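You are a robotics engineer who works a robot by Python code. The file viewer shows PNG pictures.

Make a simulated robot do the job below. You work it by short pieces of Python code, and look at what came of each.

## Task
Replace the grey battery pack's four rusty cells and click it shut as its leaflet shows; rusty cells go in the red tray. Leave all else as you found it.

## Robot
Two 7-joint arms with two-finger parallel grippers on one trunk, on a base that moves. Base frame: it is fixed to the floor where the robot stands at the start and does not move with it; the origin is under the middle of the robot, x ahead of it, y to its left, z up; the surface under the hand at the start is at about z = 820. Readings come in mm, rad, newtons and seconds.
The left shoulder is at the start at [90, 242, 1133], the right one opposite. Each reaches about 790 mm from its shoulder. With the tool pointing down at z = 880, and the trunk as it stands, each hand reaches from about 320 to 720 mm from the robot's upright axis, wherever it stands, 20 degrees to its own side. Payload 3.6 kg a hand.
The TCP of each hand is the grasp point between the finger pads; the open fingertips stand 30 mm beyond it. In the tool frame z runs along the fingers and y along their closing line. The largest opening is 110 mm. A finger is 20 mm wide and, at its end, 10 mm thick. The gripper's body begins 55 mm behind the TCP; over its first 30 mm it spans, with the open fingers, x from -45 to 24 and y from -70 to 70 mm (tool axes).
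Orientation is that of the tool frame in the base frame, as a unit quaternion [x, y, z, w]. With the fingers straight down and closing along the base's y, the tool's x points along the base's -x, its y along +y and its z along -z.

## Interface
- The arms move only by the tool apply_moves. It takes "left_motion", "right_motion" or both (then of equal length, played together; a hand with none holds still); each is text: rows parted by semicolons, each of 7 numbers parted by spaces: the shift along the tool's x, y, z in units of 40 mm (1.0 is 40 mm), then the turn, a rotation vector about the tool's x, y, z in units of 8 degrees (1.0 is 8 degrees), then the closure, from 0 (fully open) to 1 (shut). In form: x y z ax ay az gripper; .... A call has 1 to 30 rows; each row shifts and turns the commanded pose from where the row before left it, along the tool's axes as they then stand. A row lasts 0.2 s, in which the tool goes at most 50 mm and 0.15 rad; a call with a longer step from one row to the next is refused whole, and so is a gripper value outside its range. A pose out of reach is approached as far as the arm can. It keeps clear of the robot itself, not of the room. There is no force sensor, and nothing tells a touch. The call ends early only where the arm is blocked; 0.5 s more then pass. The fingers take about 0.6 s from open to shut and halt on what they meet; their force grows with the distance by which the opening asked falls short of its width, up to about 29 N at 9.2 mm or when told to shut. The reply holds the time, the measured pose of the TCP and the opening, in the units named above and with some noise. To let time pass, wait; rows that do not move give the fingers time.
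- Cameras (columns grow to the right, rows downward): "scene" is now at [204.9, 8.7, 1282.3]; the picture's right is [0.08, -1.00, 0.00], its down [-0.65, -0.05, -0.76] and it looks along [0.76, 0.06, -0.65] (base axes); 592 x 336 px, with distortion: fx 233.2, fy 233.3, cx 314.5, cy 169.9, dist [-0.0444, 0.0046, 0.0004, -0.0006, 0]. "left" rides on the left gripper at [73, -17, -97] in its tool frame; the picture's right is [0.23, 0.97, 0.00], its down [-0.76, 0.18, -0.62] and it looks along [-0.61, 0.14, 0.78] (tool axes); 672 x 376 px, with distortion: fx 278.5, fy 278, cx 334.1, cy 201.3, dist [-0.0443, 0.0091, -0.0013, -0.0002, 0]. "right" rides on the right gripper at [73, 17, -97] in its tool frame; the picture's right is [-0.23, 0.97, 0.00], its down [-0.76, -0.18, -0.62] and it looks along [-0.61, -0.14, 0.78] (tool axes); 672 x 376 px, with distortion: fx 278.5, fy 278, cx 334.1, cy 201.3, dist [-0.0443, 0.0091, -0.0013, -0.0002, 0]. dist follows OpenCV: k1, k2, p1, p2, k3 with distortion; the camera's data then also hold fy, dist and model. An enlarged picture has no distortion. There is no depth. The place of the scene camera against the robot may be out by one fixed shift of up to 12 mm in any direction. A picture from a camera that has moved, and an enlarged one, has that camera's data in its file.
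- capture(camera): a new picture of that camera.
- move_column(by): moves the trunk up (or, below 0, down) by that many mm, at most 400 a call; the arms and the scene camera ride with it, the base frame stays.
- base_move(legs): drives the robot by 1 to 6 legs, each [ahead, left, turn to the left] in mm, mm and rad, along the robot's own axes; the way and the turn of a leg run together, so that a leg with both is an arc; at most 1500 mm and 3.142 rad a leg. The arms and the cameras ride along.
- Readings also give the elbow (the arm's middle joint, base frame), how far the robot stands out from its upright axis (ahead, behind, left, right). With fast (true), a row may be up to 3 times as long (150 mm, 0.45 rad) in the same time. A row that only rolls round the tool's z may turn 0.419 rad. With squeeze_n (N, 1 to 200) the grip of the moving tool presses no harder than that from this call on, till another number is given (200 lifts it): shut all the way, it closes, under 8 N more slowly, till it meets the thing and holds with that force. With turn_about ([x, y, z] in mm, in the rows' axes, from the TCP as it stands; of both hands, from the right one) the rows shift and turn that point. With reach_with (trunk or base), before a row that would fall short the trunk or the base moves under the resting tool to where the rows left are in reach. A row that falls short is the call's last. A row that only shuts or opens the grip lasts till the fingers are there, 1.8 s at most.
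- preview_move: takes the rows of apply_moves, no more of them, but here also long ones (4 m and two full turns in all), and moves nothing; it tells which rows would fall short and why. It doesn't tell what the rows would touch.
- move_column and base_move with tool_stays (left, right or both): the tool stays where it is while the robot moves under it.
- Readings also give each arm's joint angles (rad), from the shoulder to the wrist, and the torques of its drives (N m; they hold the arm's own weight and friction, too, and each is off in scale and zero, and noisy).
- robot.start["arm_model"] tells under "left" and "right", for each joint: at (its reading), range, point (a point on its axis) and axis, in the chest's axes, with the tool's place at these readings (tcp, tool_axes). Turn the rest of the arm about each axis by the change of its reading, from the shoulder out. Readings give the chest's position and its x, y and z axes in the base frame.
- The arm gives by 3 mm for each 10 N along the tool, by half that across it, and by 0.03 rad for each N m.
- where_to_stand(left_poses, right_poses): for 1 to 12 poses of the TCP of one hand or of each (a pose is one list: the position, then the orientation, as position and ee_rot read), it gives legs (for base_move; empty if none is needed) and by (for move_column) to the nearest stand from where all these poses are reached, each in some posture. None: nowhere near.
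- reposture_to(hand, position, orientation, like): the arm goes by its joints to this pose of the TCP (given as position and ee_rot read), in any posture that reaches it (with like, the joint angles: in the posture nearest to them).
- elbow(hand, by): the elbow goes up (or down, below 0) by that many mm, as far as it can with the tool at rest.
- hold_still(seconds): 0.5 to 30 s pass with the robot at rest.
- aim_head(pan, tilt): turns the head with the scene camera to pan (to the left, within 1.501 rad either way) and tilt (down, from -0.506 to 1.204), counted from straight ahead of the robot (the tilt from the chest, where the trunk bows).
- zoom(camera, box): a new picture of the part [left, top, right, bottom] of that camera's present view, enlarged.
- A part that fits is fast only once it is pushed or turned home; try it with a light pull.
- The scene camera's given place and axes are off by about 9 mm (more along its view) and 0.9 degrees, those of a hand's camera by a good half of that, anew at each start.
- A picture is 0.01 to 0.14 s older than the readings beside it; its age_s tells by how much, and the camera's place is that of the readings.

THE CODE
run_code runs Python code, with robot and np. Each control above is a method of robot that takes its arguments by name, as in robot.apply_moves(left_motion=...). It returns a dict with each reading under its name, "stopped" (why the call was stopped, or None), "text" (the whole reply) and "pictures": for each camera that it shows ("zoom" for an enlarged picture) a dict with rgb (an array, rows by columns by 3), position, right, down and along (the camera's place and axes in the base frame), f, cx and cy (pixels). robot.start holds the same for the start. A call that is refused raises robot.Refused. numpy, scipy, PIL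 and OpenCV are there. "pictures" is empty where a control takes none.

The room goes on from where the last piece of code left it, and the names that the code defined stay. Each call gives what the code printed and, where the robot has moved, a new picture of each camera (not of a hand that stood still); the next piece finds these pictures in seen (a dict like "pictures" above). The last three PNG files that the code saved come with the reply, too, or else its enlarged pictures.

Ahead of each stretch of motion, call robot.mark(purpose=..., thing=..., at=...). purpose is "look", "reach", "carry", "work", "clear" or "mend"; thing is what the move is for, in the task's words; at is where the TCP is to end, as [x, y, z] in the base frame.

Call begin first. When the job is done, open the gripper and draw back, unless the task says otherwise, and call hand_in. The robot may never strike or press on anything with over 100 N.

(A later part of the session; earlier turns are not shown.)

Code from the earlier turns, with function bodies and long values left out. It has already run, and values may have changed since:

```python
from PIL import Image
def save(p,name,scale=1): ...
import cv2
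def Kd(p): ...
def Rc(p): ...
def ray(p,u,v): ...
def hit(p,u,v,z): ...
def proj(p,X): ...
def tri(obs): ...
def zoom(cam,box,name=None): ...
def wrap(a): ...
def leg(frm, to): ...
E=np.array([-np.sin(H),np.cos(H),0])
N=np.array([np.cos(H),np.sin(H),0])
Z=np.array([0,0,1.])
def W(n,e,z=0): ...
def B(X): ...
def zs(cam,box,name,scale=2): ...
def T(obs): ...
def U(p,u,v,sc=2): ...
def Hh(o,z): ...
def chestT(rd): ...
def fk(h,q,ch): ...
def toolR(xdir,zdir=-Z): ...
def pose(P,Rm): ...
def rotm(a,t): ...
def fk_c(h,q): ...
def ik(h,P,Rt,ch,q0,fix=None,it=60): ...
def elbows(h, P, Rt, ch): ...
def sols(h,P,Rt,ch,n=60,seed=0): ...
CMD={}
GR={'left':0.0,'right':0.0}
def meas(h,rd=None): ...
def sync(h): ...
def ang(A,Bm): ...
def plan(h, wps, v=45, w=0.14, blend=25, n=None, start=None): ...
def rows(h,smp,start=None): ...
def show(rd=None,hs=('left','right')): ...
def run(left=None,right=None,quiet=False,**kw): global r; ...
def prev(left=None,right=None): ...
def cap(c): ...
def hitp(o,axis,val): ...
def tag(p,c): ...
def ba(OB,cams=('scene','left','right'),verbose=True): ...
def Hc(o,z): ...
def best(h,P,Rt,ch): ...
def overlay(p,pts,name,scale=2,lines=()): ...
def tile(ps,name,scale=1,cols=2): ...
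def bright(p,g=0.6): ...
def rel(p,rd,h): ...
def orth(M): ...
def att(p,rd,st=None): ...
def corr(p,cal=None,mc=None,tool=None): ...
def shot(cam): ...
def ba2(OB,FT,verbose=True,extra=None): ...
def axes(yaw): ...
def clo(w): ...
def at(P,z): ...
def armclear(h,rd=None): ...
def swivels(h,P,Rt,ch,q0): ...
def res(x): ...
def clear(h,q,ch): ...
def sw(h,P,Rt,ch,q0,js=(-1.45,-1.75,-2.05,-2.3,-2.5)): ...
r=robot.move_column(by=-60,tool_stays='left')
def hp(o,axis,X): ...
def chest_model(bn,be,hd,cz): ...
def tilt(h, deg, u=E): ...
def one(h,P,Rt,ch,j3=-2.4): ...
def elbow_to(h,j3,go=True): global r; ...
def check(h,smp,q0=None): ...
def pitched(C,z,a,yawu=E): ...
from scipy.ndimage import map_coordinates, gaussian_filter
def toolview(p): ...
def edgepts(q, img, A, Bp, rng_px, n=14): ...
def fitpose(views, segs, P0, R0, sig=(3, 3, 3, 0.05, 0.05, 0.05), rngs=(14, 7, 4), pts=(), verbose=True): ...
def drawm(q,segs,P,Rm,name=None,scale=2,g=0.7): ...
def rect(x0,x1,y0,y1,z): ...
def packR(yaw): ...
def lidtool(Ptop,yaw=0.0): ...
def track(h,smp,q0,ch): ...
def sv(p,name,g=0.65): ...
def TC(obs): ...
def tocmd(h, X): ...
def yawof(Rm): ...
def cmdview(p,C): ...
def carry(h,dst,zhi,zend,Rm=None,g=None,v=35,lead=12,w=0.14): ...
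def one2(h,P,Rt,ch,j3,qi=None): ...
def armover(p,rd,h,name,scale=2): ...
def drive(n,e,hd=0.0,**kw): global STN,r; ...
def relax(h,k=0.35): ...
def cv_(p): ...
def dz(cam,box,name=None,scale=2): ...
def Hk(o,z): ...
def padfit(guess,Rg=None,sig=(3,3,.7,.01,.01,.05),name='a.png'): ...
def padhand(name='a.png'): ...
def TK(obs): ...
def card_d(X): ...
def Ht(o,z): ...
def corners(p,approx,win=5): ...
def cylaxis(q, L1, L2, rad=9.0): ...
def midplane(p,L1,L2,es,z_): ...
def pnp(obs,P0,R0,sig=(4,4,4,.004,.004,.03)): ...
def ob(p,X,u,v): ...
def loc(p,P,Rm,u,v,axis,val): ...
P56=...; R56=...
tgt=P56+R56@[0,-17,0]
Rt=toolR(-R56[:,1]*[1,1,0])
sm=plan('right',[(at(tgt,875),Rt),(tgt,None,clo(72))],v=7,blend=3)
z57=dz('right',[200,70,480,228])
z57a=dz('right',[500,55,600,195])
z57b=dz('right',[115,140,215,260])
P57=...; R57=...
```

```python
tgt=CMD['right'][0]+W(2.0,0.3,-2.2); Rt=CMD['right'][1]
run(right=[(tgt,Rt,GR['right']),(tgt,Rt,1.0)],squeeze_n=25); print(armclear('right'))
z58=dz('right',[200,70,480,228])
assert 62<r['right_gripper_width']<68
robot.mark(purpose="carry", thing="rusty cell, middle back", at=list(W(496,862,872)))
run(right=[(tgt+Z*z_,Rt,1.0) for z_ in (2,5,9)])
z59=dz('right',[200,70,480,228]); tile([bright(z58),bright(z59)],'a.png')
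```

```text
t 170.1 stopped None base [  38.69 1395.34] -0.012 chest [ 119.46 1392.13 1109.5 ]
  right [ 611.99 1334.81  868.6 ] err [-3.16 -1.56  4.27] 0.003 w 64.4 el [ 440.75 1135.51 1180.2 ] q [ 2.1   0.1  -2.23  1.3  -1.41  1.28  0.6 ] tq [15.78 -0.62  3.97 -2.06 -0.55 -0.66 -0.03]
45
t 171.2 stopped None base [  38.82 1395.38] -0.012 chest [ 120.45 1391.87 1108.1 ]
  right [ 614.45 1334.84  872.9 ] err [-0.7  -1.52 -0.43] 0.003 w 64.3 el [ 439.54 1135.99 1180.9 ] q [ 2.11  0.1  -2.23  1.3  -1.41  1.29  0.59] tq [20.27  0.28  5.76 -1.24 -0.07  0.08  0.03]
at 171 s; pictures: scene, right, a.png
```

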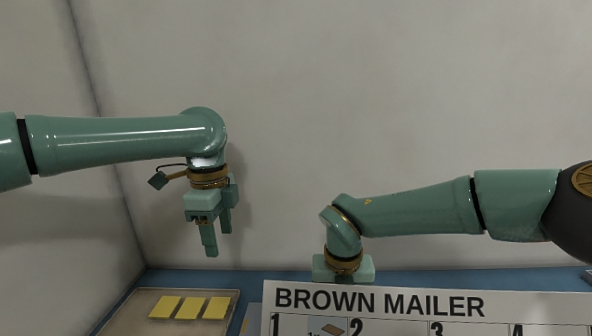

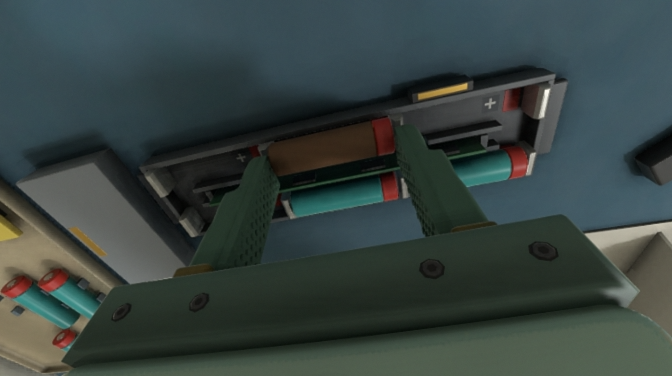

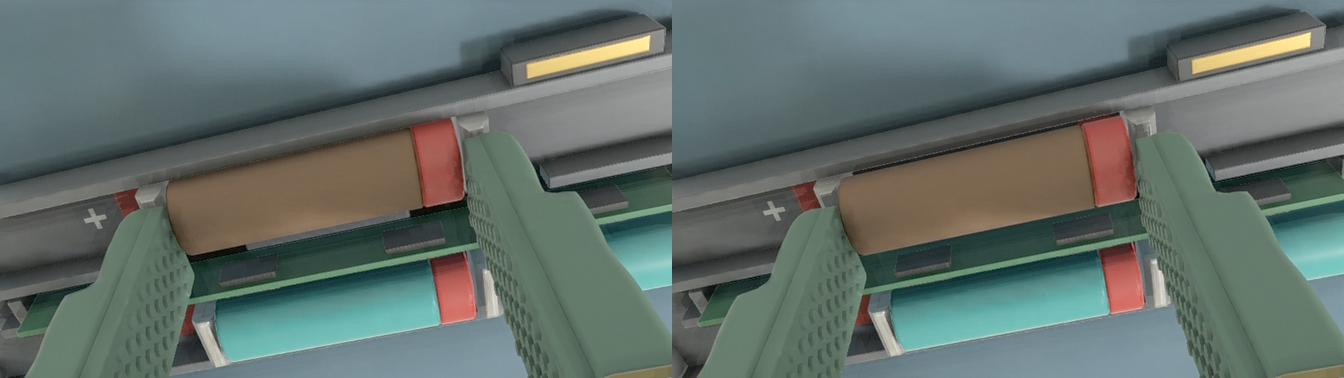

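```python
run(right=plan('right',[(at(tgt,895),)],v=8),quiet=True); z60=dz('right',[200,70,480,228]); print(r['right_gripper_width'])
tile([bright(z59),bright(z60)],'a.png')
assert 63<r['right_gripper_width']<66
tg=W(496,862,868.5)
sm=plan('right',[(at(tgt,915),),(at(tgt,928)-E*45-N*5,),(W(575,990,925),),(W(505,875,920),toolR(N)),(at(tg,900),),(at(tg,882),)],v=38,blend=18); qe=check('right',sm)
```

```text
64.3
right rows 16 min card gap 53 at row 8 max elbow e 1134 end elbow [ 211.74  846.54 1121.5 ] end q [ 2.27  1.39 -2.22  1.59 -1.99  1.65 -0.34] min lim 0.28
at 172 s; pictures: scene, right, a.png
```

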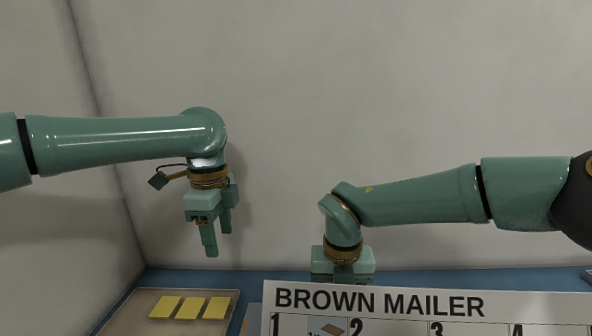

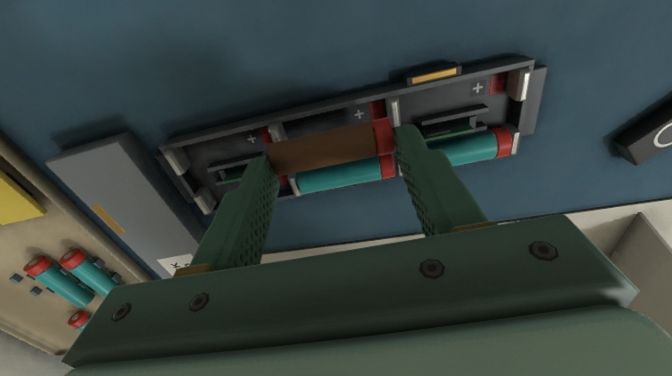

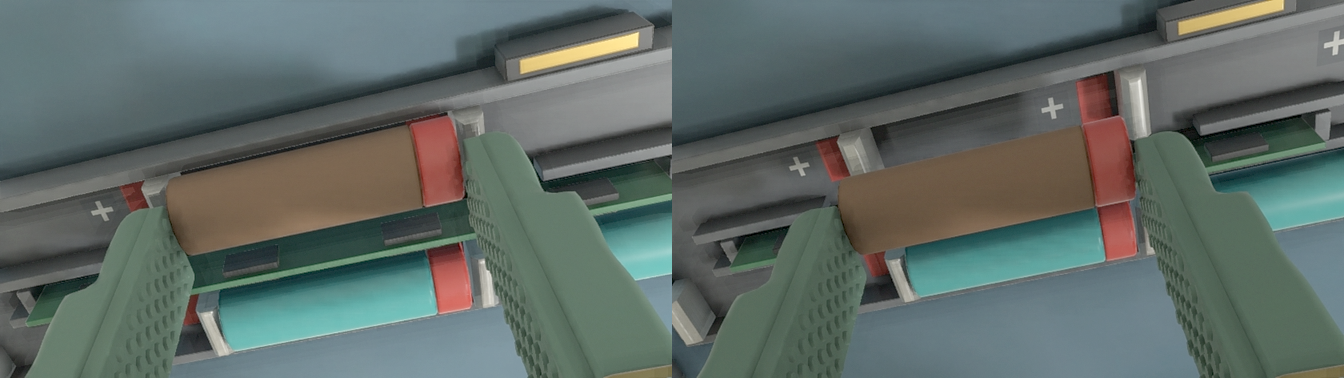

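```python
run(right=sm); relax('right'); print(armclear('right'))
z61=dz('right',[130,0,580,253]); sv(z61,'a.png')
```

```text
t 176.1 stopped None base [  38.78 1395.29] -0.012 chest [ 120.23 1391.2  1106.6 ]
  right [495.05 860.25 878.7 ] err [-0.95 -1.75 -3.3 ] 0.004 w 64.3 el [ 209.65  847.64 1118.7 ] q [ 2.25  1.4  -2.19  1.59 -2.    1.66 -0.35] tq [12.   -5.99  7.81  1.3  -0.11  0.14 -0.01]
60
at 176 s; pictures: scene, right, a.png
```

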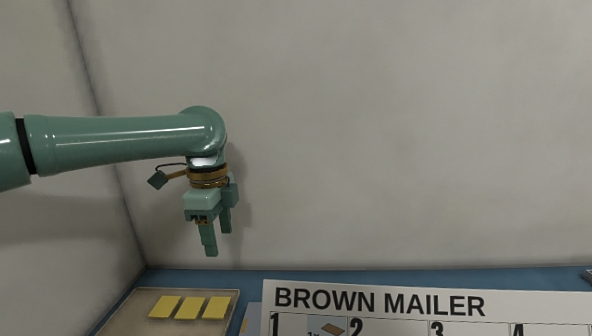

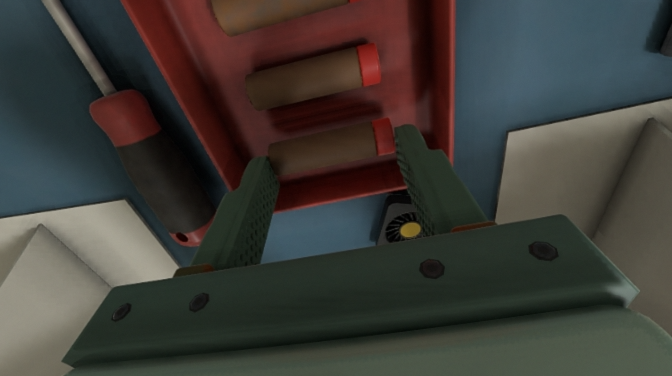

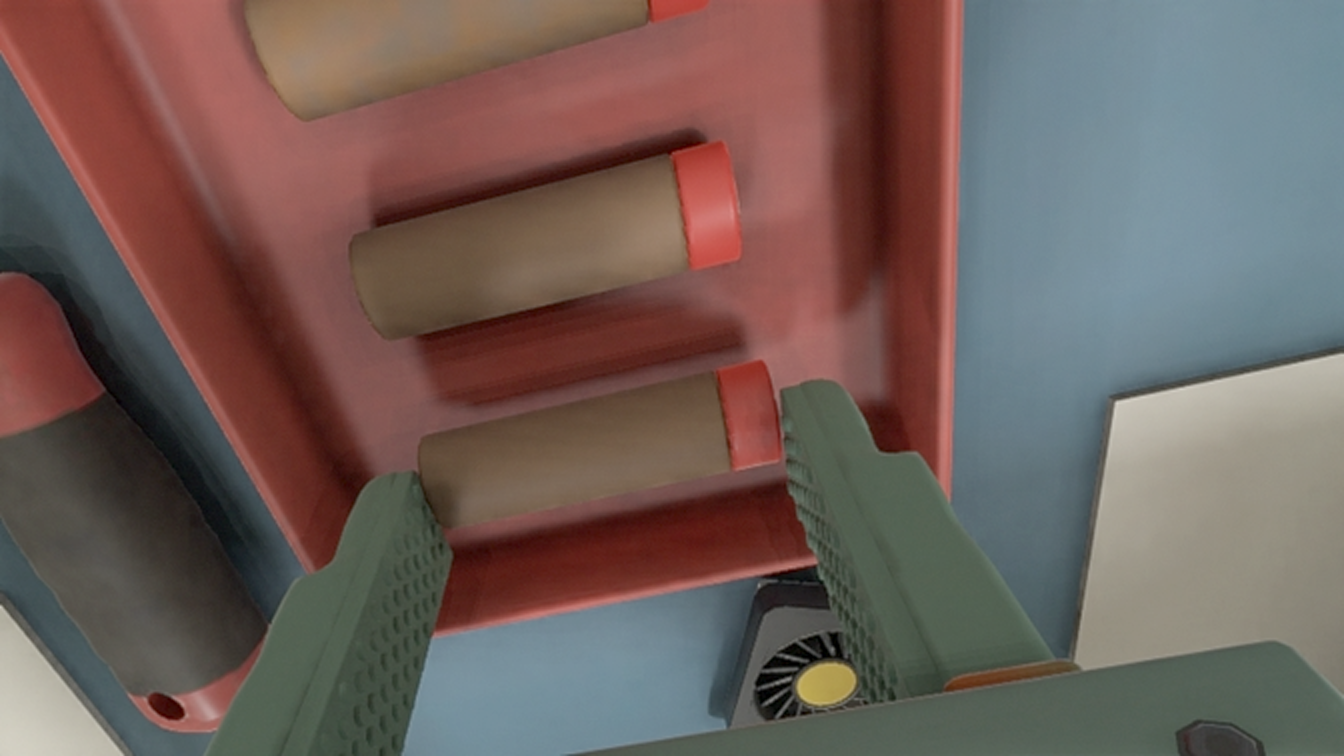

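```python
import inspect
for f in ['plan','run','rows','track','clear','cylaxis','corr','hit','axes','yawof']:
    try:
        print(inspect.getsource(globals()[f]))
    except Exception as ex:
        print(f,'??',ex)
show()
print({h:(B(CMD[h][0]),GR[h]) for h in CMD})
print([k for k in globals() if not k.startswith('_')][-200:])
```

```text
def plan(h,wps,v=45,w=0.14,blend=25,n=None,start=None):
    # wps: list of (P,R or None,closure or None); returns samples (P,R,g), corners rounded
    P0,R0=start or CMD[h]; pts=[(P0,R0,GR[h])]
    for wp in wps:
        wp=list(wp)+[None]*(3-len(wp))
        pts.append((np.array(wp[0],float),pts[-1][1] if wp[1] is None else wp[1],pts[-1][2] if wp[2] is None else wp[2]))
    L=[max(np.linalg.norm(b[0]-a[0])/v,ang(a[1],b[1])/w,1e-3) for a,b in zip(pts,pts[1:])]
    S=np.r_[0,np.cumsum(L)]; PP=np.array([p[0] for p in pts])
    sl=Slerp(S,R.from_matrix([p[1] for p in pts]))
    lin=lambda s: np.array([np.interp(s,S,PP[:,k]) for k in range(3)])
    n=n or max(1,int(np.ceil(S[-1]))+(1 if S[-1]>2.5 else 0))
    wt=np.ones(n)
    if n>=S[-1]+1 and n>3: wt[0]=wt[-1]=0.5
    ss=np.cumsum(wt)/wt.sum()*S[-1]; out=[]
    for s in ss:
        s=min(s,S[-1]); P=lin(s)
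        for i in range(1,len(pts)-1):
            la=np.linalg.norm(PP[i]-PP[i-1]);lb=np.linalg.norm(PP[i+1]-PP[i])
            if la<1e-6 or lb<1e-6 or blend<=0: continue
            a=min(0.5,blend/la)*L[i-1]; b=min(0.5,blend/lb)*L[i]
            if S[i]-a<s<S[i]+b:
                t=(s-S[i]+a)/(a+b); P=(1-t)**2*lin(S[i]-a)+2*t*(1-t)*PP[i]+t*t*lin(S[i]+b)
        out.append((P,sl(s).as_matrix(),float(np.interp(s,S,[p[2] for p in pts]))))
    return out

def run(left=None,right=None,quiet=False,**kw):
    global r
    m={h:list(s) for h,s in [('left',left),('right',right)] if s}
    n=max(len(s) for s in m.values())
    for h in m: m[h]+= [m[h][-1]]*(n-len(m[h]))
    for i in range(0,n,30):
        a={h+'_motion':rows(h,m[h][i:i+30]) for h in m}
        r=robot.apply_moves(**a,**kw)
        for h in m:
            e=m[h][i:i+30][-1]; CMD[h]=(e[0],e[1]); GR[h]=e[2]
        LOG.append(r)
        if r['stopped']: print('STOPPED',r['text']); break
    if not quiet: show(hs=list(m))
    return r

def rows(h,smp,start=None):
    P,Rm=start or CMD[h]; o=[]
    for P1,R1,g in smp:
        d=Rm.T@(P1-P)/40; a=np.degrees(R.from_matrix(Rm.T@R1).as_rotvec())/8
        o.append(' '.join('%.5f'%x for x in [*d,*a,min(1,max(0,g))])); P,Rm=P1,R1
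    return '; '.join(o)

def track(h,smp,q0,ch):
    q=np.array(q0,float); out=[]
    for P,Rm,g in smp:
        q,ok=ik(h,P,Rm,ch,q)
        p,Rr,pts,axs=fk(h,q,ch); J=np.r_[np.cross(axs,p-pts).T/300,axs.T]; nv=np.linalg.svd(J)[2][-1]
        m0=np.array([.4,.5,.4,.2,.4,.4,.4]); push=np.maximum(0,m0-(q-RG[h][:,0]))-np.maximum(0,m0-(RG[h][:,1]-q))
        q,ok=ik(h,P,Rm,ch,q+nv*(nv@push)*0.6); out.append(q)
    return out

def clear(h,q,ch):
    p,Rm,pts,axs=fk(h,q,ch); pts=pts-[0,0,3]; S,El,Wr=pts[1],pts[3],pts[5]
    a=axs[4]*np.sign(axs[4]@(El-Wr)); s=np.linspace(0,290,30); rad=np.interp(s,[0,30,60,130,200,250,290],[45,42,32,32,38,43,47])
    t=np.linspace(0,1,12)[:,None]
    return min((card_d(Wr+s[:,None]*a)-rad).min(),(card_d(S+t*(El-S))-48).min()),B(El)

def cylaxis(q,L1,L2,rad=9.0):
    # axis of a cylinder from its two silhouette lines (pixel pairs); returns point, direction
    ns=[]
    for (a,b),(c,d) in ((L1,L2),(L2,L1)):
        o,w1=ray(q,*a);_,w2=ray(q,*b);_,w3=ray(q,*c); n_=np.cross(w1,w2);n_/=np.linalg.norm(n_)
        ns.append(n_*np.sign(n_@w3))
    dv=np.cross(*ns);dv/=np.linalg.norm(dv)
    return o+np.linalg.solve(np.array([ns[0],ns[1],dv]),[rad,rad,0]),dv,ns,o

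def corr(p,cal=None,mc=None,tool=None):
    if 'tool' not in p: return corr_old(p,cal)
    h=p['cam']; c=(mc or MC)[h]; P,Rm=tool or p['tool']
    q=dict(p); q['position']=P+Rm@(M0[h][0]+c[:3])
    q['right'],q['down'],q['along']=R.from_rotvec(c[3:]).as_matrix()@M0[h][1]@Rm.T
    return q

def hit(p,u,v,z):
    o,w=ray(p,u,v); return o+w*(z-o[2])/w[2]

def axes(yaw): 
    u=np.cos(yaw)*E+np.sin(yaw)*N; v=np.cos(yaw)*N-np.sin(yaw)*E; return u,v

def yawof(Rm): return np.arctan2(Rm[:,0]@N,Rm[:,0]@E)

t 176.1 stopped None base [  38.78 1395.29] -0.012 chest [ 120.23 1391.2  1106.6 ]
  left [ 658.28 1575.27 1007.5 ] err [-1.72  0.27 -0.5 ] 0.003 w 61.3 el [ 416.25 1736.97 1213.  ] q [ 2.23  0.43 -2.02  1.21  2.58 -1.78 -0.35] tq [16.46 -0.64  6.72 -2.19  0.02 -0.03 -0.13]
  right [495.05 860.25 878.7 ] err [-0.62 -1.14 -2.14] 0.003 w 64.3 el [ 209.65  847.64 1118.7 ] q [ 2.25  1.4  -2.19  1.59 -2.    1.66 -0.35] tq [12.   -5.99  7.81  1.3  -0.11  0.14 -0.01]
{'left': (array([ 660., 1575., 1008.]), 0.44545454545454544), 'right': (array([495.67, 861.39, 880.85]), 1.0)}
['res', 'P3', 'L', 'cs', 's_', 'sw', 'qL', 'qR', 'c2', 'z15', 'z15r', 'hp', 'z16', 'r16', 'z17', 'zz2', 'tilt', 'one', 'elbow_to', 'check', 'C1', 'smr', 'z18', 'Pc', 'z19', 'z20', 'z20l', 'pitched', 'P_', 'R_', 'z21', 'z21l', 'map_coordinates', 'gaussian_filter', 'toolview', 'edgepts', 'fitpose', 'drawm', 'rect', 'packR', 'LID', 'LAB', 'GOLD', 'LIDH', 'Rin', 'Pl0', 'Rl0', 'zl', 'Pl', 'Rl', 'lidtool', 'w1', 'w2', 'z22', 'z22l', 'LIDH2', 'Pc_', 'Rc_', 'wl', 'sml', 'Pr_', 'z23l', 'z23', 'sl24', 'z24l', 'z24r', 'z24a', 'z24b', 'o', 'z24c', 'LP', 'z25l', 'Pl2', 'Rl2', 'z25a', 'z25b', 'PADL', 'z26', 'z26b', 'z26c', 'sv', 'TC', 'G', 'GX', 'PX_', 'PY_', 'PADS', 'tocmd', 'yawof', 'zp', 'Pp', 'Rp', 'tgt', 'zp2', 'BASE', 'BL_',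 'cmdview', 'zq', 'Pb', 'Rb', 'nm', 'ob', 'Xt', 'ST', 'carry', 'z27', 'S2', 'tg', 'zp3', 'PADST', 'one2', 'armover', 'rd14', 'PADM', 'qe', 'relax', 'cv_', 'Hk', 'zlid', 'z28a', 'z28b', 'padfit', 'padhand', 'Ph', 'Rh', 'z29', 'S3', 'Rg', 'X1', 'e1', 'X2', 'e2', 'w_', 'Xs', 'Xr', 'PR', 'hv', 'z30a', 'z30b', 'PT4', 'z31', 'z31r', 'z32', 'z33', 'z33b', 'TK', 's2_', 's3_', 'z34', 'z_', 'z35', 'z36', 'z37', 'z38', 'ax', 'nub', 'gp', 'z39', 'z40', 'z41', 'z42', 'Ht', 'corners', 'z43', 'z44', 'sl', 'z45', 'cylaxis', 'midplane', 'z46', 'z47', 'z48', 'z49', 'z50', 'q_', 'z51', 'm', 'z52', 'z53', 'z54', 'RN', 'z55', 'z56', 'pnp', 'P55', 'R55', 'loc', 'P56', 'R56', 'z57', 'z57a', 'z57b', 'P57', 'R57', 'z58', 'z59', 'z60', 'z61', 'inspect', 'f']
at 176 s; pictures: none, as the robot has not moved
```

```python
tg=W(496,862,868.5)
robot.mark(purpose='carry',thing='rusty cell into the red tray',at=list(map(float,tg)))
Rr_=CMD['right'][1]
run(right=plan('right',[(tg,)],v=8))
z62=dz('right',[130,0,600,300]); sv(z62,'a.png')
```

```text
t 176.8 stopped None base [  38.78 1395.29] -0.012 chest [ 120.32 1391.15 1106.6 ]
  right [495.67 861.29 867.8 ] err [-0.33 -0.71 -0.7 ] 0.003 w 64.3 el [ 212.12  846.78 1117.4 ] q [ 2.21  1.39 -2.19  1.59 -1.98  1.62 -0.33] tq [10.84 -6.45  7.5   1.64 -0.06 -0.01 -0.01]
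at 177 s; pictures: scene, right, a.png
```

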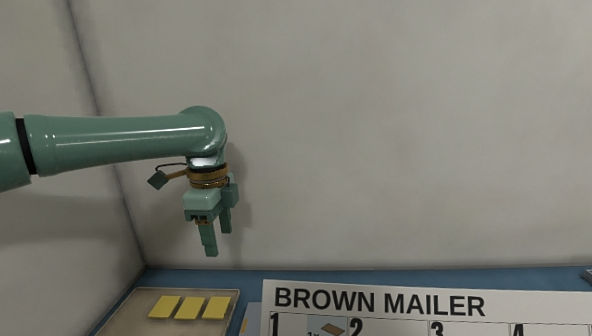

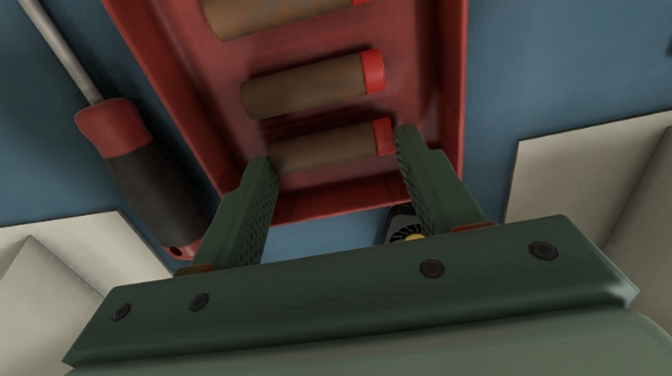

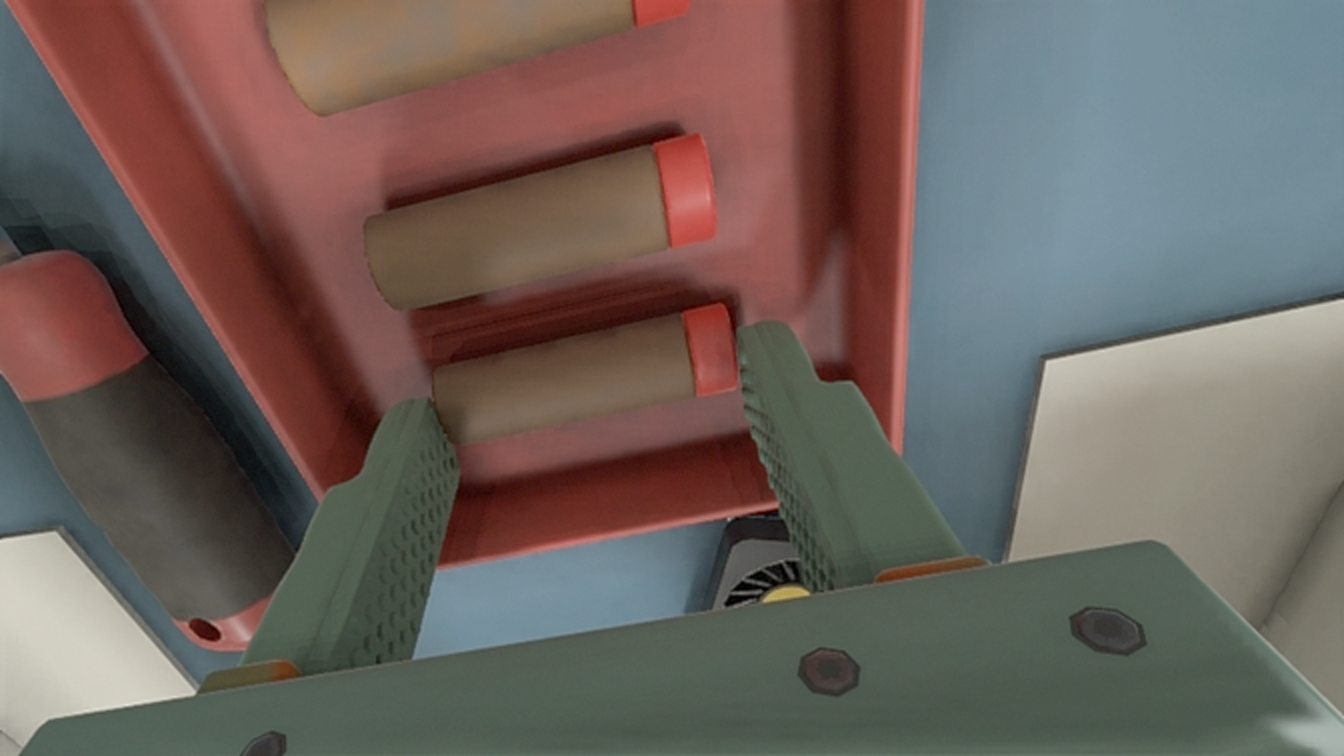

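```python
pk=W(500,880,1000)
robot.mark(purpose='clear',thing='rusty cell in the red tray',at=list(map(float,pk)))
P_,R_=CMD['right']
sm=[(P_,R_,clo(73))]+plan('right',[(at(P_,905),None,clo(73)),(pk,None,clo(73))],v=35)
sm=[(P,Rm,clo(73)) for P,Rm,g in sm]
check('right',sm)
run(right=sm)
RN_=toolR(-N); RE_=toolR(E)
poses={'c(440,1680)':(W(415,1680,859),RN_),'c(440,1597)':(W(415,1597,859),RN_),'c(440,1597)len':(W(440,1597,862),toolR(-E)),'c(440,1597)lenE':(W(440,1597,862),RE_),'c(528,1638)':(W(553,1638,859),RN_),'c(528,1597)':(W(503,1597,859),RN_),
'LF':(W(579.5,1430.5,861),RE_),'LB':(W(613.5,1430.5,861),RE_),'MB':(W(613.5,1333,867),RN_),'MB+N':(W(613.5,1333,867),toolR(N)),'RF':(W(579.5,1235.5,861),RE_),'RB':(W(613.5,1235.5,861),RE_),
'pad3':(W(625,1704.5,856),RE_),'padR':(W(596.5,1261,868),RE_),'lid':(W(599,1508,854),RN_),'lidon':(W(596.5,1333,865),RE_),'home':(W(653.5,1351.7,865),RE_)}
for be in (1170,1185,1200,1230,1260):
    ch=chest_model(38.8,be,0,1107); print('base',be)
    for k,(P,Rm) in poses.items():
        print('  ',k,[one2('left',P,Rm,ch,j3) for j3 in (-2.0,-2.2,-2.4)])
    print('   right park',[one2('right',pk,R_,ch,j3) for j3 in (-2.0,-2.2,-2.4)])
```

```text
646, np.float64(0.93)), (167, 1642, np.float64(0.9)), (165, 1635, np.float64(0.86))]
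   padR [(13, 1488, np.float64(0.33)), (36, 1469, np.float64(0.26)), (51, 1442, np.float64(0.16))]
   lid [(99, 1640, np.float64(0.9)), (98, 1631, np.float64(0.85)), (94, 1618, np.float64(0.78))]
   lidon [(18, 1545, np.float64(0.53)), (26, 1529, np.float64(0.46)), (39, 1505, np.float64(0.36))]
   home [(31, 1521, np.float64(0.44)), (36, 1507, np.float64(0.39)), (46, 1488, np.float64(0.31))]
   right park [(80, 673, np.float64(1.04)), (94, 680, np.float64(0.99)), (107, 693, np.float64(0.92))]
base 1185
   c(440,1680) [(196, 1740, np.float64(1.69)), (196, 1739, np.float64(1.7)), (196, 1738, np.float64(1.73))]
   c(440,1597) [(114, 1739, np.float64(1.58)), (114, 1739, np.float64(1.58)), (114, 1739, np.float64(1.58))]
   c(440,1597)len [(112, 1736, np.float64(1.5)), (112, 1736, np.float64(1.49)), (112, 1735, np.float64(1.47))]
   c(440,1597)lenE [(112, 1736, np.float64(1.5)), (112, 1736, np.float64(1.49)), (112, 1735, np.float64(1.47))]
   c(528,1638) [(174, 1707, np.float64(1.19)), (174, 1703, np.float64(1.16)), (174, 1697, np.float64(1.11))]
   c(528,1597) [(120, 1720, np.float64(1.3)), (120, 1718, np.float64(1.27)), (120, 1714, np.float64(1.23))]
   LF [(49, 1624, np.float64(0.77)), (47, 1612, np.float64(0.71)), (44, 1593, np.float64(0.62))]
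   LB [(64, 1604, np.float64(0.69)), (62, 1591, np.float64(0.63)), (60, 1572, np.float64(0.55))]
   MB [(26, 1539, np.float64(0.45)), (34, 1523, np.float64(0.39)), (46, 1499, np.float64(0.3))]
   MB+N [(26, 1540, np.float64(0.45)), (34, 1523, np.float64(0.39)), (46, 1499, np.float64(0.3))]
   RF [(12, 1474, np.float64(0.24)), (33, 1454, np.float64(0.16)), (45, 1424, np.float64(0.06))]
   RB [(9, 1458, np.float64(0.18)), (34, 1440, np.float64(0.12)), (50, 1415, np.float64(0.03))]
   pad3 [(179, 1663, np.float64(0.94)), (179, 1659, np.float64(0.91)), (177, 1652, np.float64(0.87))]
   padR [(15, 1490, np.float64(0.29)), (37, 1471, np.float64(0.22)), (51, 1443, np.float64(0.12))]
   lid [(100, 1649, np.float64(0.87)), (99, 1640, np.float64(0.83)), (97, 1626, np.float64(0.75))]
   lidon [(21, 1549, np.float64(0.49)), (29, 1532, np.float64(0.42)), (41, 1507, np.float64(0.32))]
   home [(35, 1526, np.float64(0.41)), (39, 1512, np.float64(0.35)), (48, 1492, np.float64(0.27))]
   right park [(79, 681, np.float64(1.08)), (92, 687, np.float64(1.03)), (105, 699, np.float64(0.96))]
base 1200
   c(440,1680) [(196, 1755, np.float64(1.67)), (196, 1754, np.float64(1.69)), (196, 1753, np.float64(1.71))]
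   c(440,1597) [(114, 1753, np.float64(1.55)), (114, 1753, np.float64(1.54)), (114, 1753, np.float64(1.54))]
   c(440,1597)len [(112, 1749, np.float64(1.47)), (112, 1749, np.float64(1.46)), (112, 1748, np.float64(1.44))]
   c(440,1597)lenE [(112, 1749, np.float64(1.47)), (112, 1749, np.float64(1.46)), (112, 1748, np.float64(1.44))]
   c(528,1638) [(174, 1720, np.float64(1.18)), (174, 1716, np.float64(1.14)), (174, 1710, np.float64(1.09))]
   c(528,1597) [(120, 1733, np.float64(1.28)), (120, 1730, np.float64(1.25)), (120, 1726, np.float64(1.2))]
   LF [(52, 1630, np.float64(0.73)), (49, 1617, np.float64(0.67)), (47, 1597, np.float64(0.58))]
   LB [(67, 1610, np.float64(0.65)), (65, 1597, np.float64(0.59)), (63, 1577, np.float64(0.51))]
   MB [(29, 1543, np.float64(0.41)), (36, 1526, np.float64(0.35)), (47, 1502, np.float64(0.26))]
   MB+N [(29, 1543, np.float64(0.41)), (36, 1526, np.float64(0.35)), (47, 1502, np.float64(0.26))]
   RF [(13, 1475, np.float64(0.19)), (34, 1455, np.float64(0.12)), (45, 1426, np.float64(0.01))]
   RB [(8, 1459, np.float64(0.14)), (34, 1441, np.float64(0.07)), (48, 1417, np.float64(-0.02))]
   pad3 [(189, 1680, np.float64(0.95)), (189, 1675, np.float64(0.92)), (188, 1667, np.float64(0.87))]
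   padR [(16, 1491, np.float64(0.24)), (38, 1472, np.float64(0.17)), (51, 1445, np.float64(0.07))]
   lid [(101, 1658, np.float64(0.85)), (100, 1648, np.float64(0.8)), (99, 1633, np.float64(0.72))]
   lidon [(24, 1552, np.float64(0.45)), (31, 1535, np.float64(0.38)), (43, 1509, np.float64(0.28))]
   home [(38, 1530, np.float64(0.37)), (42, 1516, np.float64(0.31)), (49, 1495, np.float64(0.24))]
   right park [(79, 690, np.float64(1.11)), (91, 696, np.float64(1.07)), (103, 706, np.float64(1.0))]
base 1230
   c(440,1680) [(196, 1785, np.float64(1.64)), (196, 1785, np.float64(1.65)), (196, 1784, np.float64(1.66))]
   c(440,1597) [(114, 1780, np.float64(1.48)), (114, 1780, np.float64(1.47)), (114, 1779, np.float64(1.45))]
   c(440,1597)len [(112, 1775, np.float64(1.4)), (112, 1774, np.float64(1.39)), (112, 1772, np.float64(1.36))]
   c(440,1597)lenE [(112, 1775, np.float64(1.4)), (112, 1774, np.float64(1.39)), (112, 1772, np.float64(1.36))]
   c(528,1638) [(174, 1745, np.float64(1.14)), (174, 1740, np.float64(1.11)), (174, 1733, np.float64(1.05))]
   c(528,1597) [(120, 1756, np.float64(1.22)), (120, 1753, np.float64(1.19)), (120, 1746, np.float64(1.14))]
   LF [(56, 1641, np.float64(0.66)), (54, 1626, np.float64(0.59)), (51, 1604, np.float64(0.5))]
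   LB [(73, 1621, np.float64(0.58)), (70, 1607, np.float64(0.52)), (68, 1585, np.float64(0.44))]
   MB [(34, 1549, np.float64(0.33)), (40, 1531, np.float64(0.27)), (49, 1506, np.float64(0.17))]
   MB+N [(34, 1549, np.float64(0.33)), (40, 1531, np.float64(0.27)), (49, 1506, np.float64(0.17))]
   RF [(13, 1477, np.float64(0.1)), (33, 1457, np.float64(0.03)), (43, 1428, np.float64(-0.08))]
   RB [(6, 1460, np.float64(0.05)), (30, 1444, np.float64(-0.01)), (45, 1421, np.float64(-0.1))]
   pad3 [(208, 1710, np.float64(0.95)), (208, 1704, np.float64(0.91)), (206, 1696, np.float64(0.86))]
   padR [(18, 1494, np.float64(0.16)), (38, 1475, np.float64(0.09)), (50, 1448, np.float64(-0.01))]
   lid [(103, 1674, np.float64(0.79)), (102, 1663, np.float64(0.73)), (101, 1646, np.float64(0.66))]
   lidon [(30, 1558, np.float64(0.36)), (35, 1540, np.float64(0.29)), (45, 1512, np.float64(0.19))]
   home [(44, 1537, np.float64(0.29)), (46, 1522, np.float64(0.24)), (51, 1502, np.float64(0.16))]
   right park [(79, 710, np.float64(1.18)), (89, 714, np.float64(1.14)), (100, 722, np.float64(1.08))]
base 1260
   c(440,1680) [(196, 1814, np.float64(1.59)), (196, 1814, np.float64(1.59)), (196, 1814, np.float64(1.6))]
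   c(440,1597) [(114, 1804, np.float64(1.4)), (114, 1803, np.float64(1.38)), (114, 1801, np.float64(1.34))]
   c(440,1597)len [(112, 1798, np.float64(1.33)), (112, 1796, np.float64(1.3)), (112, 1793, np.float64(1.26))]
   c(440,1597)lenE [(112, 1798, np.float64(1.33)), (112, 1796, np.float64(1.3)), (112, 1793, np.float64(1.26))]
   c(528,1638) [(174, 1768, np.float64(1.1)), (174, 1762, np.float64(1.06)), (174, 1753, np.float64(1.0))]
   c(528,1597) [(120, 1777, np.float64(1.16)), (120, 1773, np.float64(1.12)), (120, 1764, np.float64(1.06))]
   LF [(60, 1650, np.float64(0.58)), (57, 1633, np.float64(0.51)), (54, 1609, np.float64(0.41))]
   LB [(78, 1631, np.float64(0.51)), (75, 1615, np.float64(0.45)), (71, 1592, np.float64(0.36))]
   MB [(38, 1553, np.float64(0.25)), (42, 1535, np.float64(0.18)), (50, 1510, np.float64(0.09))]
   MB+N [(38, 1553, np.float64(0.25)), (42, 1535, np.float64(0.18)), (50, 1510, np.float64(0.09))]
   RF [(11, 1478, np.float64(0.01)), (31, 1459, np.float64(-0.06)), (39, 1432, np.float64(-0.16))]
   RB [(2, 1461, np.float64(-0.05)), (24, 1445, np.float64(-0.11)), (38, 1425, np.float64(-0.19))]
   pad3 [(224, 1737, np.float64(0.94)), (224, 1731, np.float64(0.9)), (223, 1722, np.float64(0.84))]
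   padR [(18, 1496, np.float64(0.06)), (36, 1477, np.float64(-0.0)), (47, 1451, np.float64(-0.1))]
   lid [(105, 1689, np.float64(0.72)), (104, 1676, np.float64(0.67)), (102, 1657, np.float64(0.58))]
   lidon [(34, 1562, np.float64(0.28)), (38, 1543, np.float64(0.21)), (46, 1516, np.float64(0.11))]
   home [(48, 1542, np.float64(0.21)), (49, 1528, np.float64(0.16)), (52, 1508, np.float64(0.08))]
   right park [(81, 732, np.float64(1.24)), (90, 735, np.float64(1.21)), (99, 741, np.float64(1.15))]
at 179 s; pictures: scene, right
```

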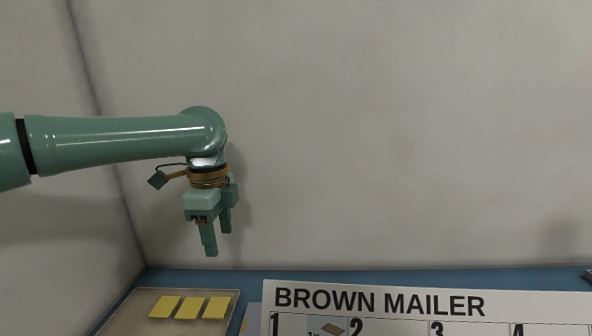

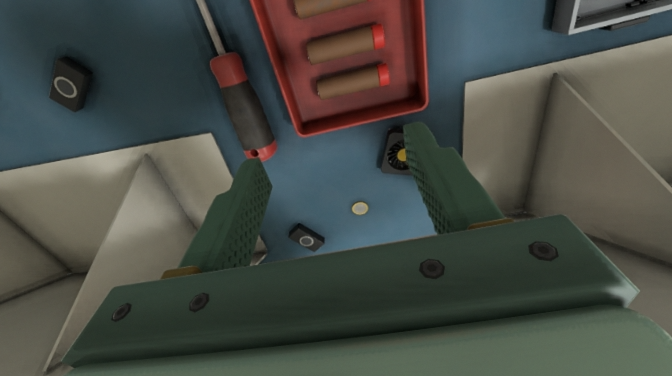

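```python
robot.mark(purpose='reach',thing='new cell on the beige tray',at=list(map(float,CMD['left'][0])))
drive(38.5,1185,0.0,tool_stays='both')
relax('left',.7); relax('right',.7)
print(armclear('left'),armclear('right'))
```

```text
t 183.3 stopped None base [  39.41 1182.68] 0.0 chest [ 122.11 1186.2  1104.3 ]
  left [ 659.83 1576.63 1008.6 ] err [-0.17  1.63  0.6 ] 0.005 w 61.3 el [ 370.17 1619.96 1184.2 ] q [ 2.22  0.75 -2.04  1.06  2.53 -1.92 -0.73] tq [14.8  -3.19  6.66 -1.54  0.05 -0.05 -0.11]
  right [502.79 880.84 998.9 ] err [ 2.79  0.84 -1.1 ] 0.005 w 73.0 el [ 291.54  680.57 1177.7 ] q [ 2.32  1.08 -1.9   1.98 -1.94  1.95  0.23] tq [13.01 -4.08  7.19  0.16 -0.05  0.06 -0.07]
[679.0, 291.0, 507.0, 576.0]
169 73
at 183 s; pictures: scene
```

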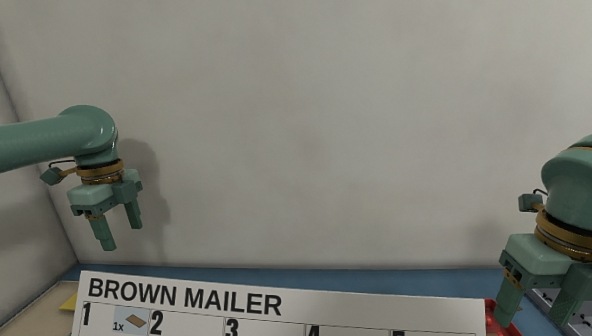

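```python
c=robot.capture(camera='left'); p=c['pictures']['left']
Image.fromarray(cv2.resize(bright(p,0.7),None,fx=2,fy=2,interpolation=cv2.INTER_CUBIC)).save('a.png')
z63=dz('left',[0,0,672,376])
for X in [(440,1680),(440,1597),(528,1638),(528,1597)]:
    print(X,proj(cv_(z63),W(*X,831)))
print(z63['rgb'].shape)
```

```text
(440, 1680) [  39.46 -155.91]
(440, 1597) [85.4   1.49]
(528, 1638) [190.08 -32.69]
(528, 1597) [195.56  27.98]
(378, 672, 3)
at 183 s; pictures: a.png
```

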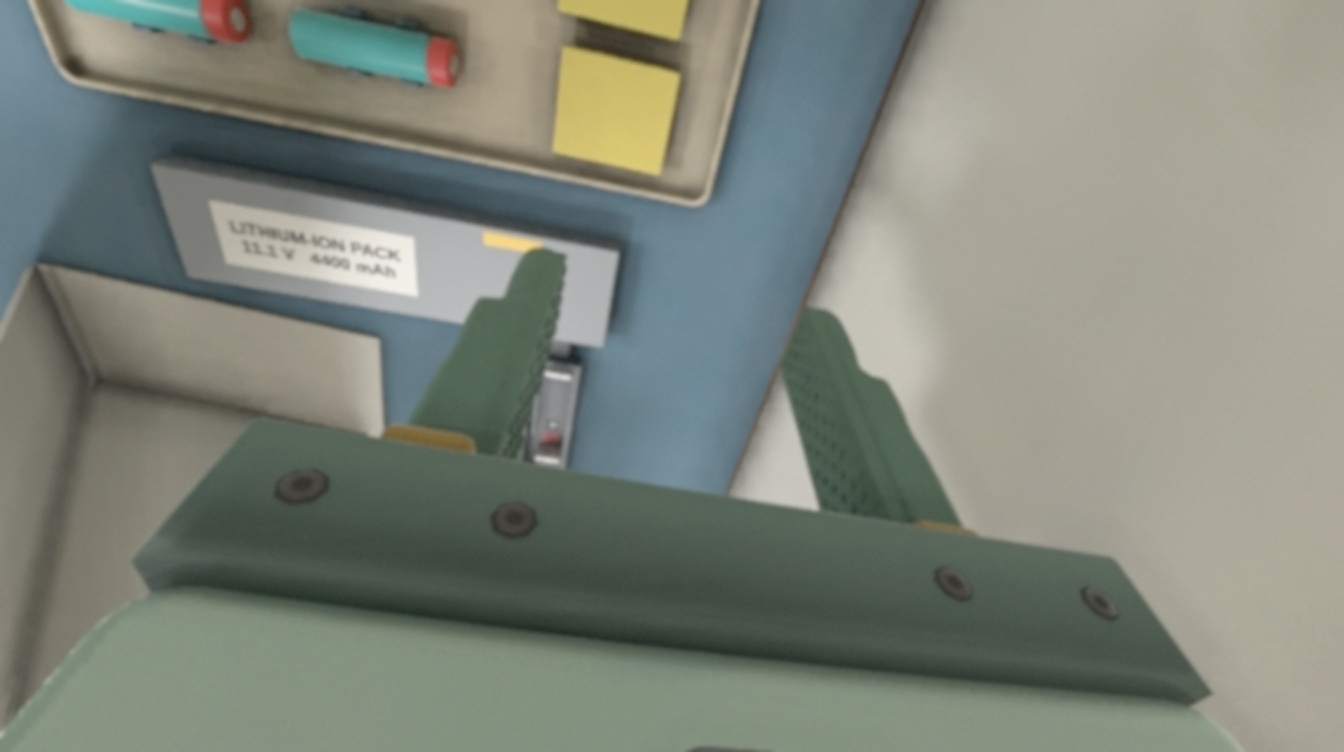

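```python
hv=W(528,1597,885)
robot.mark(purpose='reach',thing='new cell',at=list(map(float,W(528,1597,864))))
sm=plan('left',[(W(535,1595,930),RE_,clo(75)),(hv,RE_,clo(75))],v=40)
q=check('left',sm)
run(left=sm)
z64=dz('left',[180,40,520,232]); sv(z64,'a.png')
```

```text
left rows 6 min card gap 124 at row 4 max elbow e 1712 end elbow [ 269.2  1711.87 1132.36] end q [ 2.19  1.22 -2.14  1.78  2.14 -1.61 -0.57] min lim 0.37
t 185.0 stopped None base [  39.45 1182.77] 0.0 chest [ 119.82 1186.31 1107.  ]
  left [ 530.12 1597.41  885.8 ] err [2.12 0.41 0.8 ] 0.003 w 75.7 el [ 270.22 1713.22 1135.4 ] q [ 2.16  1.21 -2.1   1.77  2.14 -1.62 -0.57] tq [11.03 -3.08  8.22 -0.22  0.11 -0.06 -0.14]
at 185 s; pictures: scene, left, a.png
```

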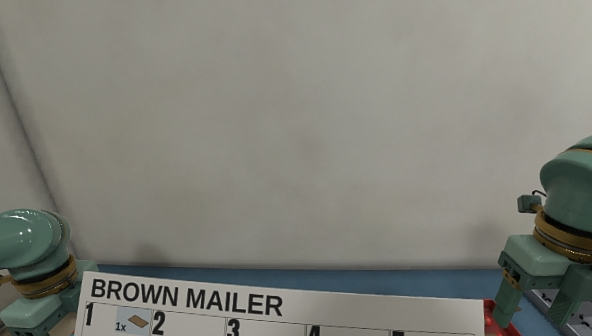

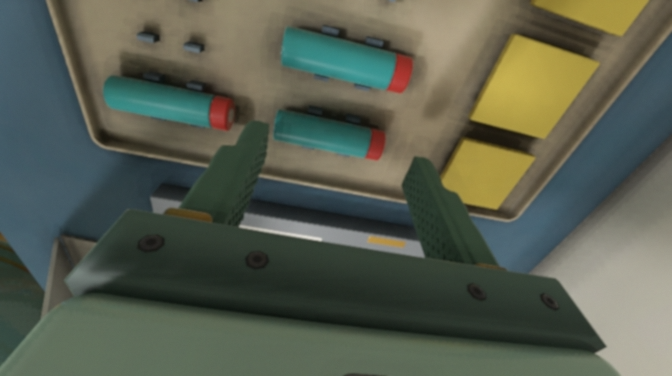

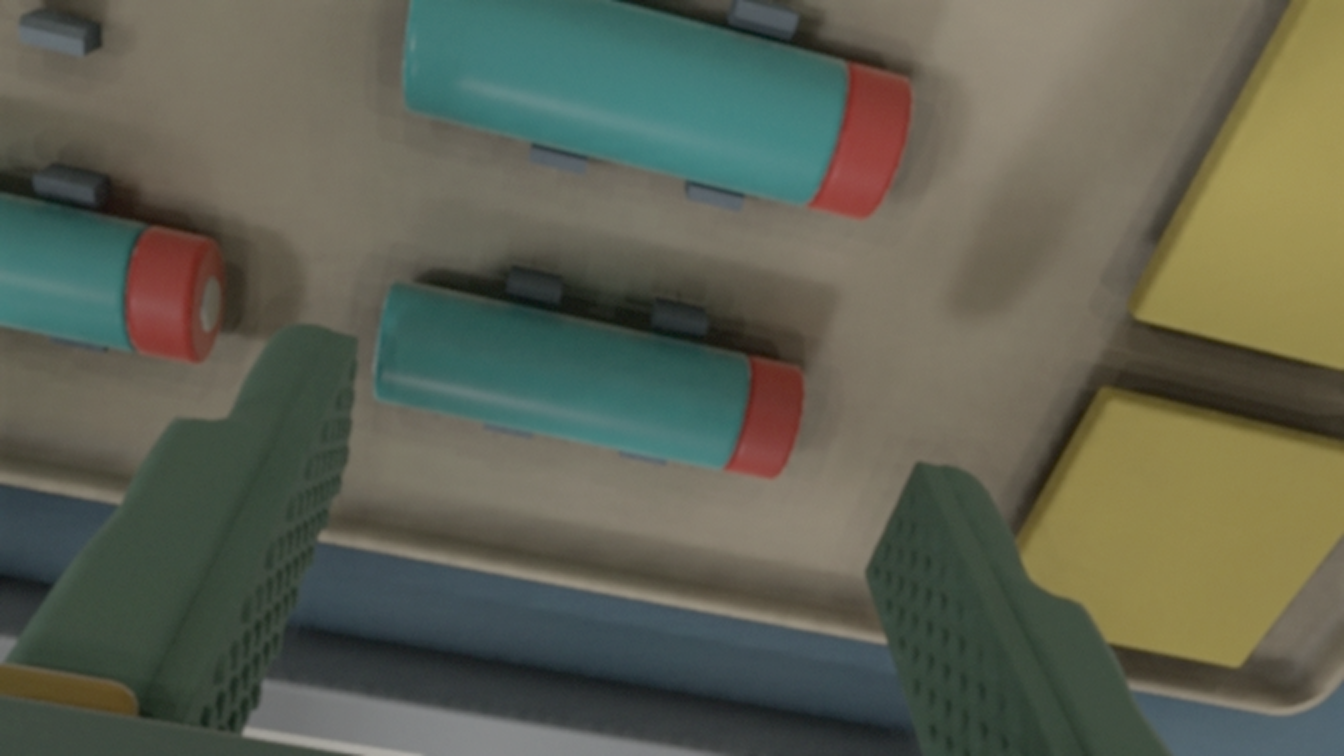

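```python
def cellsegs(q,P,Rm,rad=9.0,xs=(-29,22),ends=(-1,1),band=True):
    o=Rm.T@(np.array(q['position'])-P); d=np.hypot(o[1],o[2]); f0=np.arctan2(o[2],o[1]); dl=np.arccos(rad/d)
    pt=lambda x,f,rr=rad:(x,rr*np.cos(f),rr*np.sin(f))
    S=[(pt(xs[0],f),pt(xs[1],f)) for f in (f0-dl,f0+dl)]
    for s in ends:
        c=f0 if s*o[0]<32.5 else f0+np.pi
        fs=c+np.linspace(-.9,.9,4)
        S+=[(pt(s*32.4,a,rad-.6),pt(s*32.4,b,rad-.6)) for a,b in zip(fs,fs[1:])]
    return S
def cellR(d): d=np.array(d,float); d/=np.linalg.norm(d); y=np.cross(Z,d); y/=np.linalg.norm(y); return np.array([d,y,np.cross(d,y)]).T
def cellfit(q,P,Rm,sig=(4,4,3,1e-4,.01,.05),name=None,rngs=(16,8,4),**kw):
    for rg in rngs:
        S=cellsegs(q,P,Rm,**kw); P,Rm=fitpose([q],S,P,Rm,sig=sig,rngs=(rg,),verbose=rg==rngs[-1])
    if name: drawm(q,cellsegs(q,P,Rm,**kw),P,Rm,name)
    return P,Rm
q=cv_(z64)
for o in [(380,340),(800,420),(590,380)]: print(Hk(U(z64,*o),835))
Pn,Rn=cellfit(q,W(527,1597,831),cellR(N),name='a.png'); print(B(Pn),B(Rn[:,0]))
```

```text
[ 490.1  1597.75  835.  ]
[ 554.5  1599.78  835.  ]
[ 521.48 1598.74  835.  ]
fit n 92 med 0.53 dx [-0.1  -0.37 -0.9 ] deg [-0.   -0.41  0.12]
[ 523.35 1598.3   834.86] [1.   0.02 0.01]
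at 185 s; pictures: a.png
```

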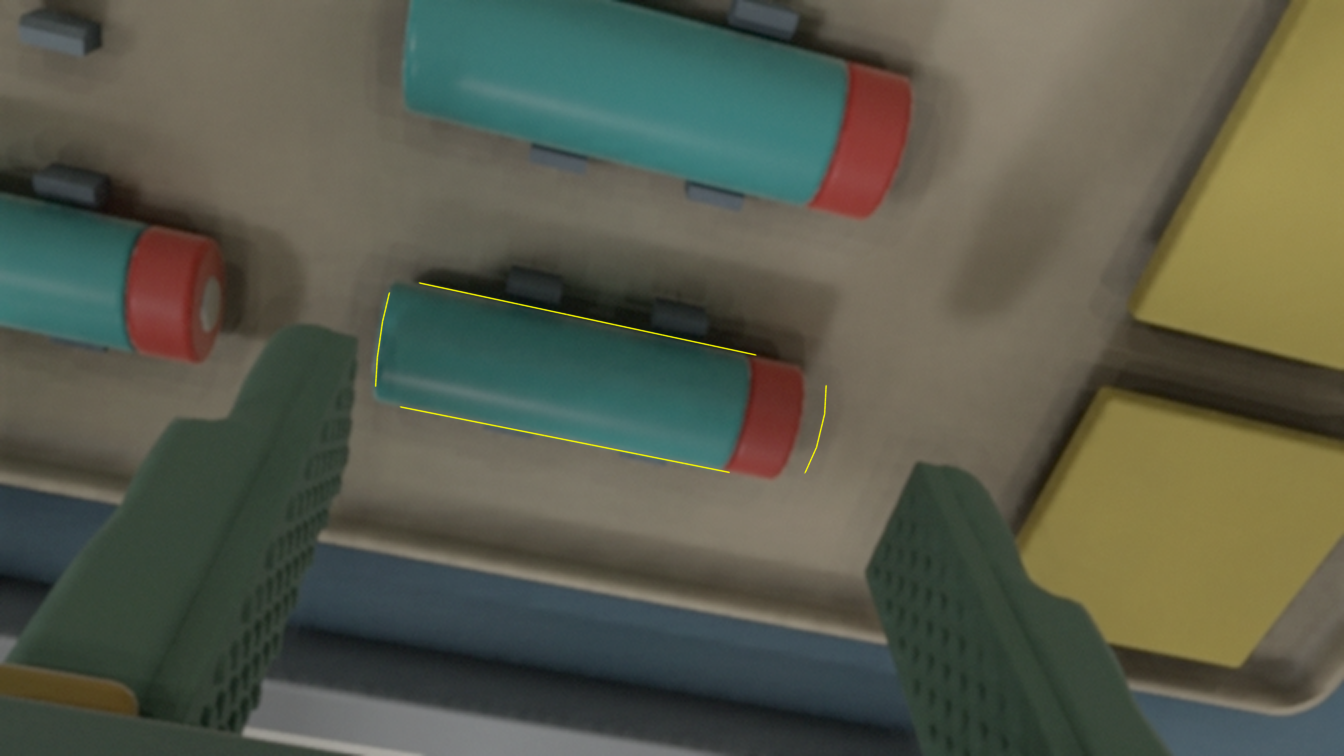

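```python
def colorview(q):
    # picture in which teal and red stand out from grey and beige
    im=np.asarray(q['rgb']).astype(float); im=gaussian_filter(im,(.8,.8,0)); s=im.sum(2,keepdims=True)+15
    c=np.clip((im/s-1/3)*700+128,0,255); q2=dict(q); q2['rgb']=np.dstack([c[...,0],c[...,1],im.mean(2)*.5]); return q2
Pn,Rn=cellfit(q,W(521,1597,831),cellR(N),name='a.png',rngs=(7,5,3)); print(B(Pn),B(Rn[:,0]))
Pn2,Rn2=cellfit(colorview(q),W(521,1597,831),cellR(N),rngs=(7,5,3)); print(B(Pn2),B(Rn2[:,0]))
z65=dz('left',[230,10,470,145]); 
Pn3,Rn3=cellfit(cv_(z65),W(521,1638,831),cellR(N),name='b.png',rngs=(12,6,3)); print(B(Pn3),B(Rn3[:,0]))
```

```text
fit n 112 med 0.4 dx [-0.    0.01  0.03] deg [-0.    0.19  0.01]
[ 522.36 1595.08  827.46] [ 1.    0.01 -0.01]
fit n 111 med 0.23 dx [-0.    0.02  0.03] deg [-0.   0.1 -0.1]
[ 522.28 1595.05  827.84] [ 1.    0.01 -0.  ]
fit n 109 med 0.29 dx [-0.01 -0.02  0.05] deg [ 0.    0.15 -0.11]
[ 521.66 1637.59  828.6 ] [ 1.   -0.   -0.01]
at 185 s; pictures: a.png, b.png
```

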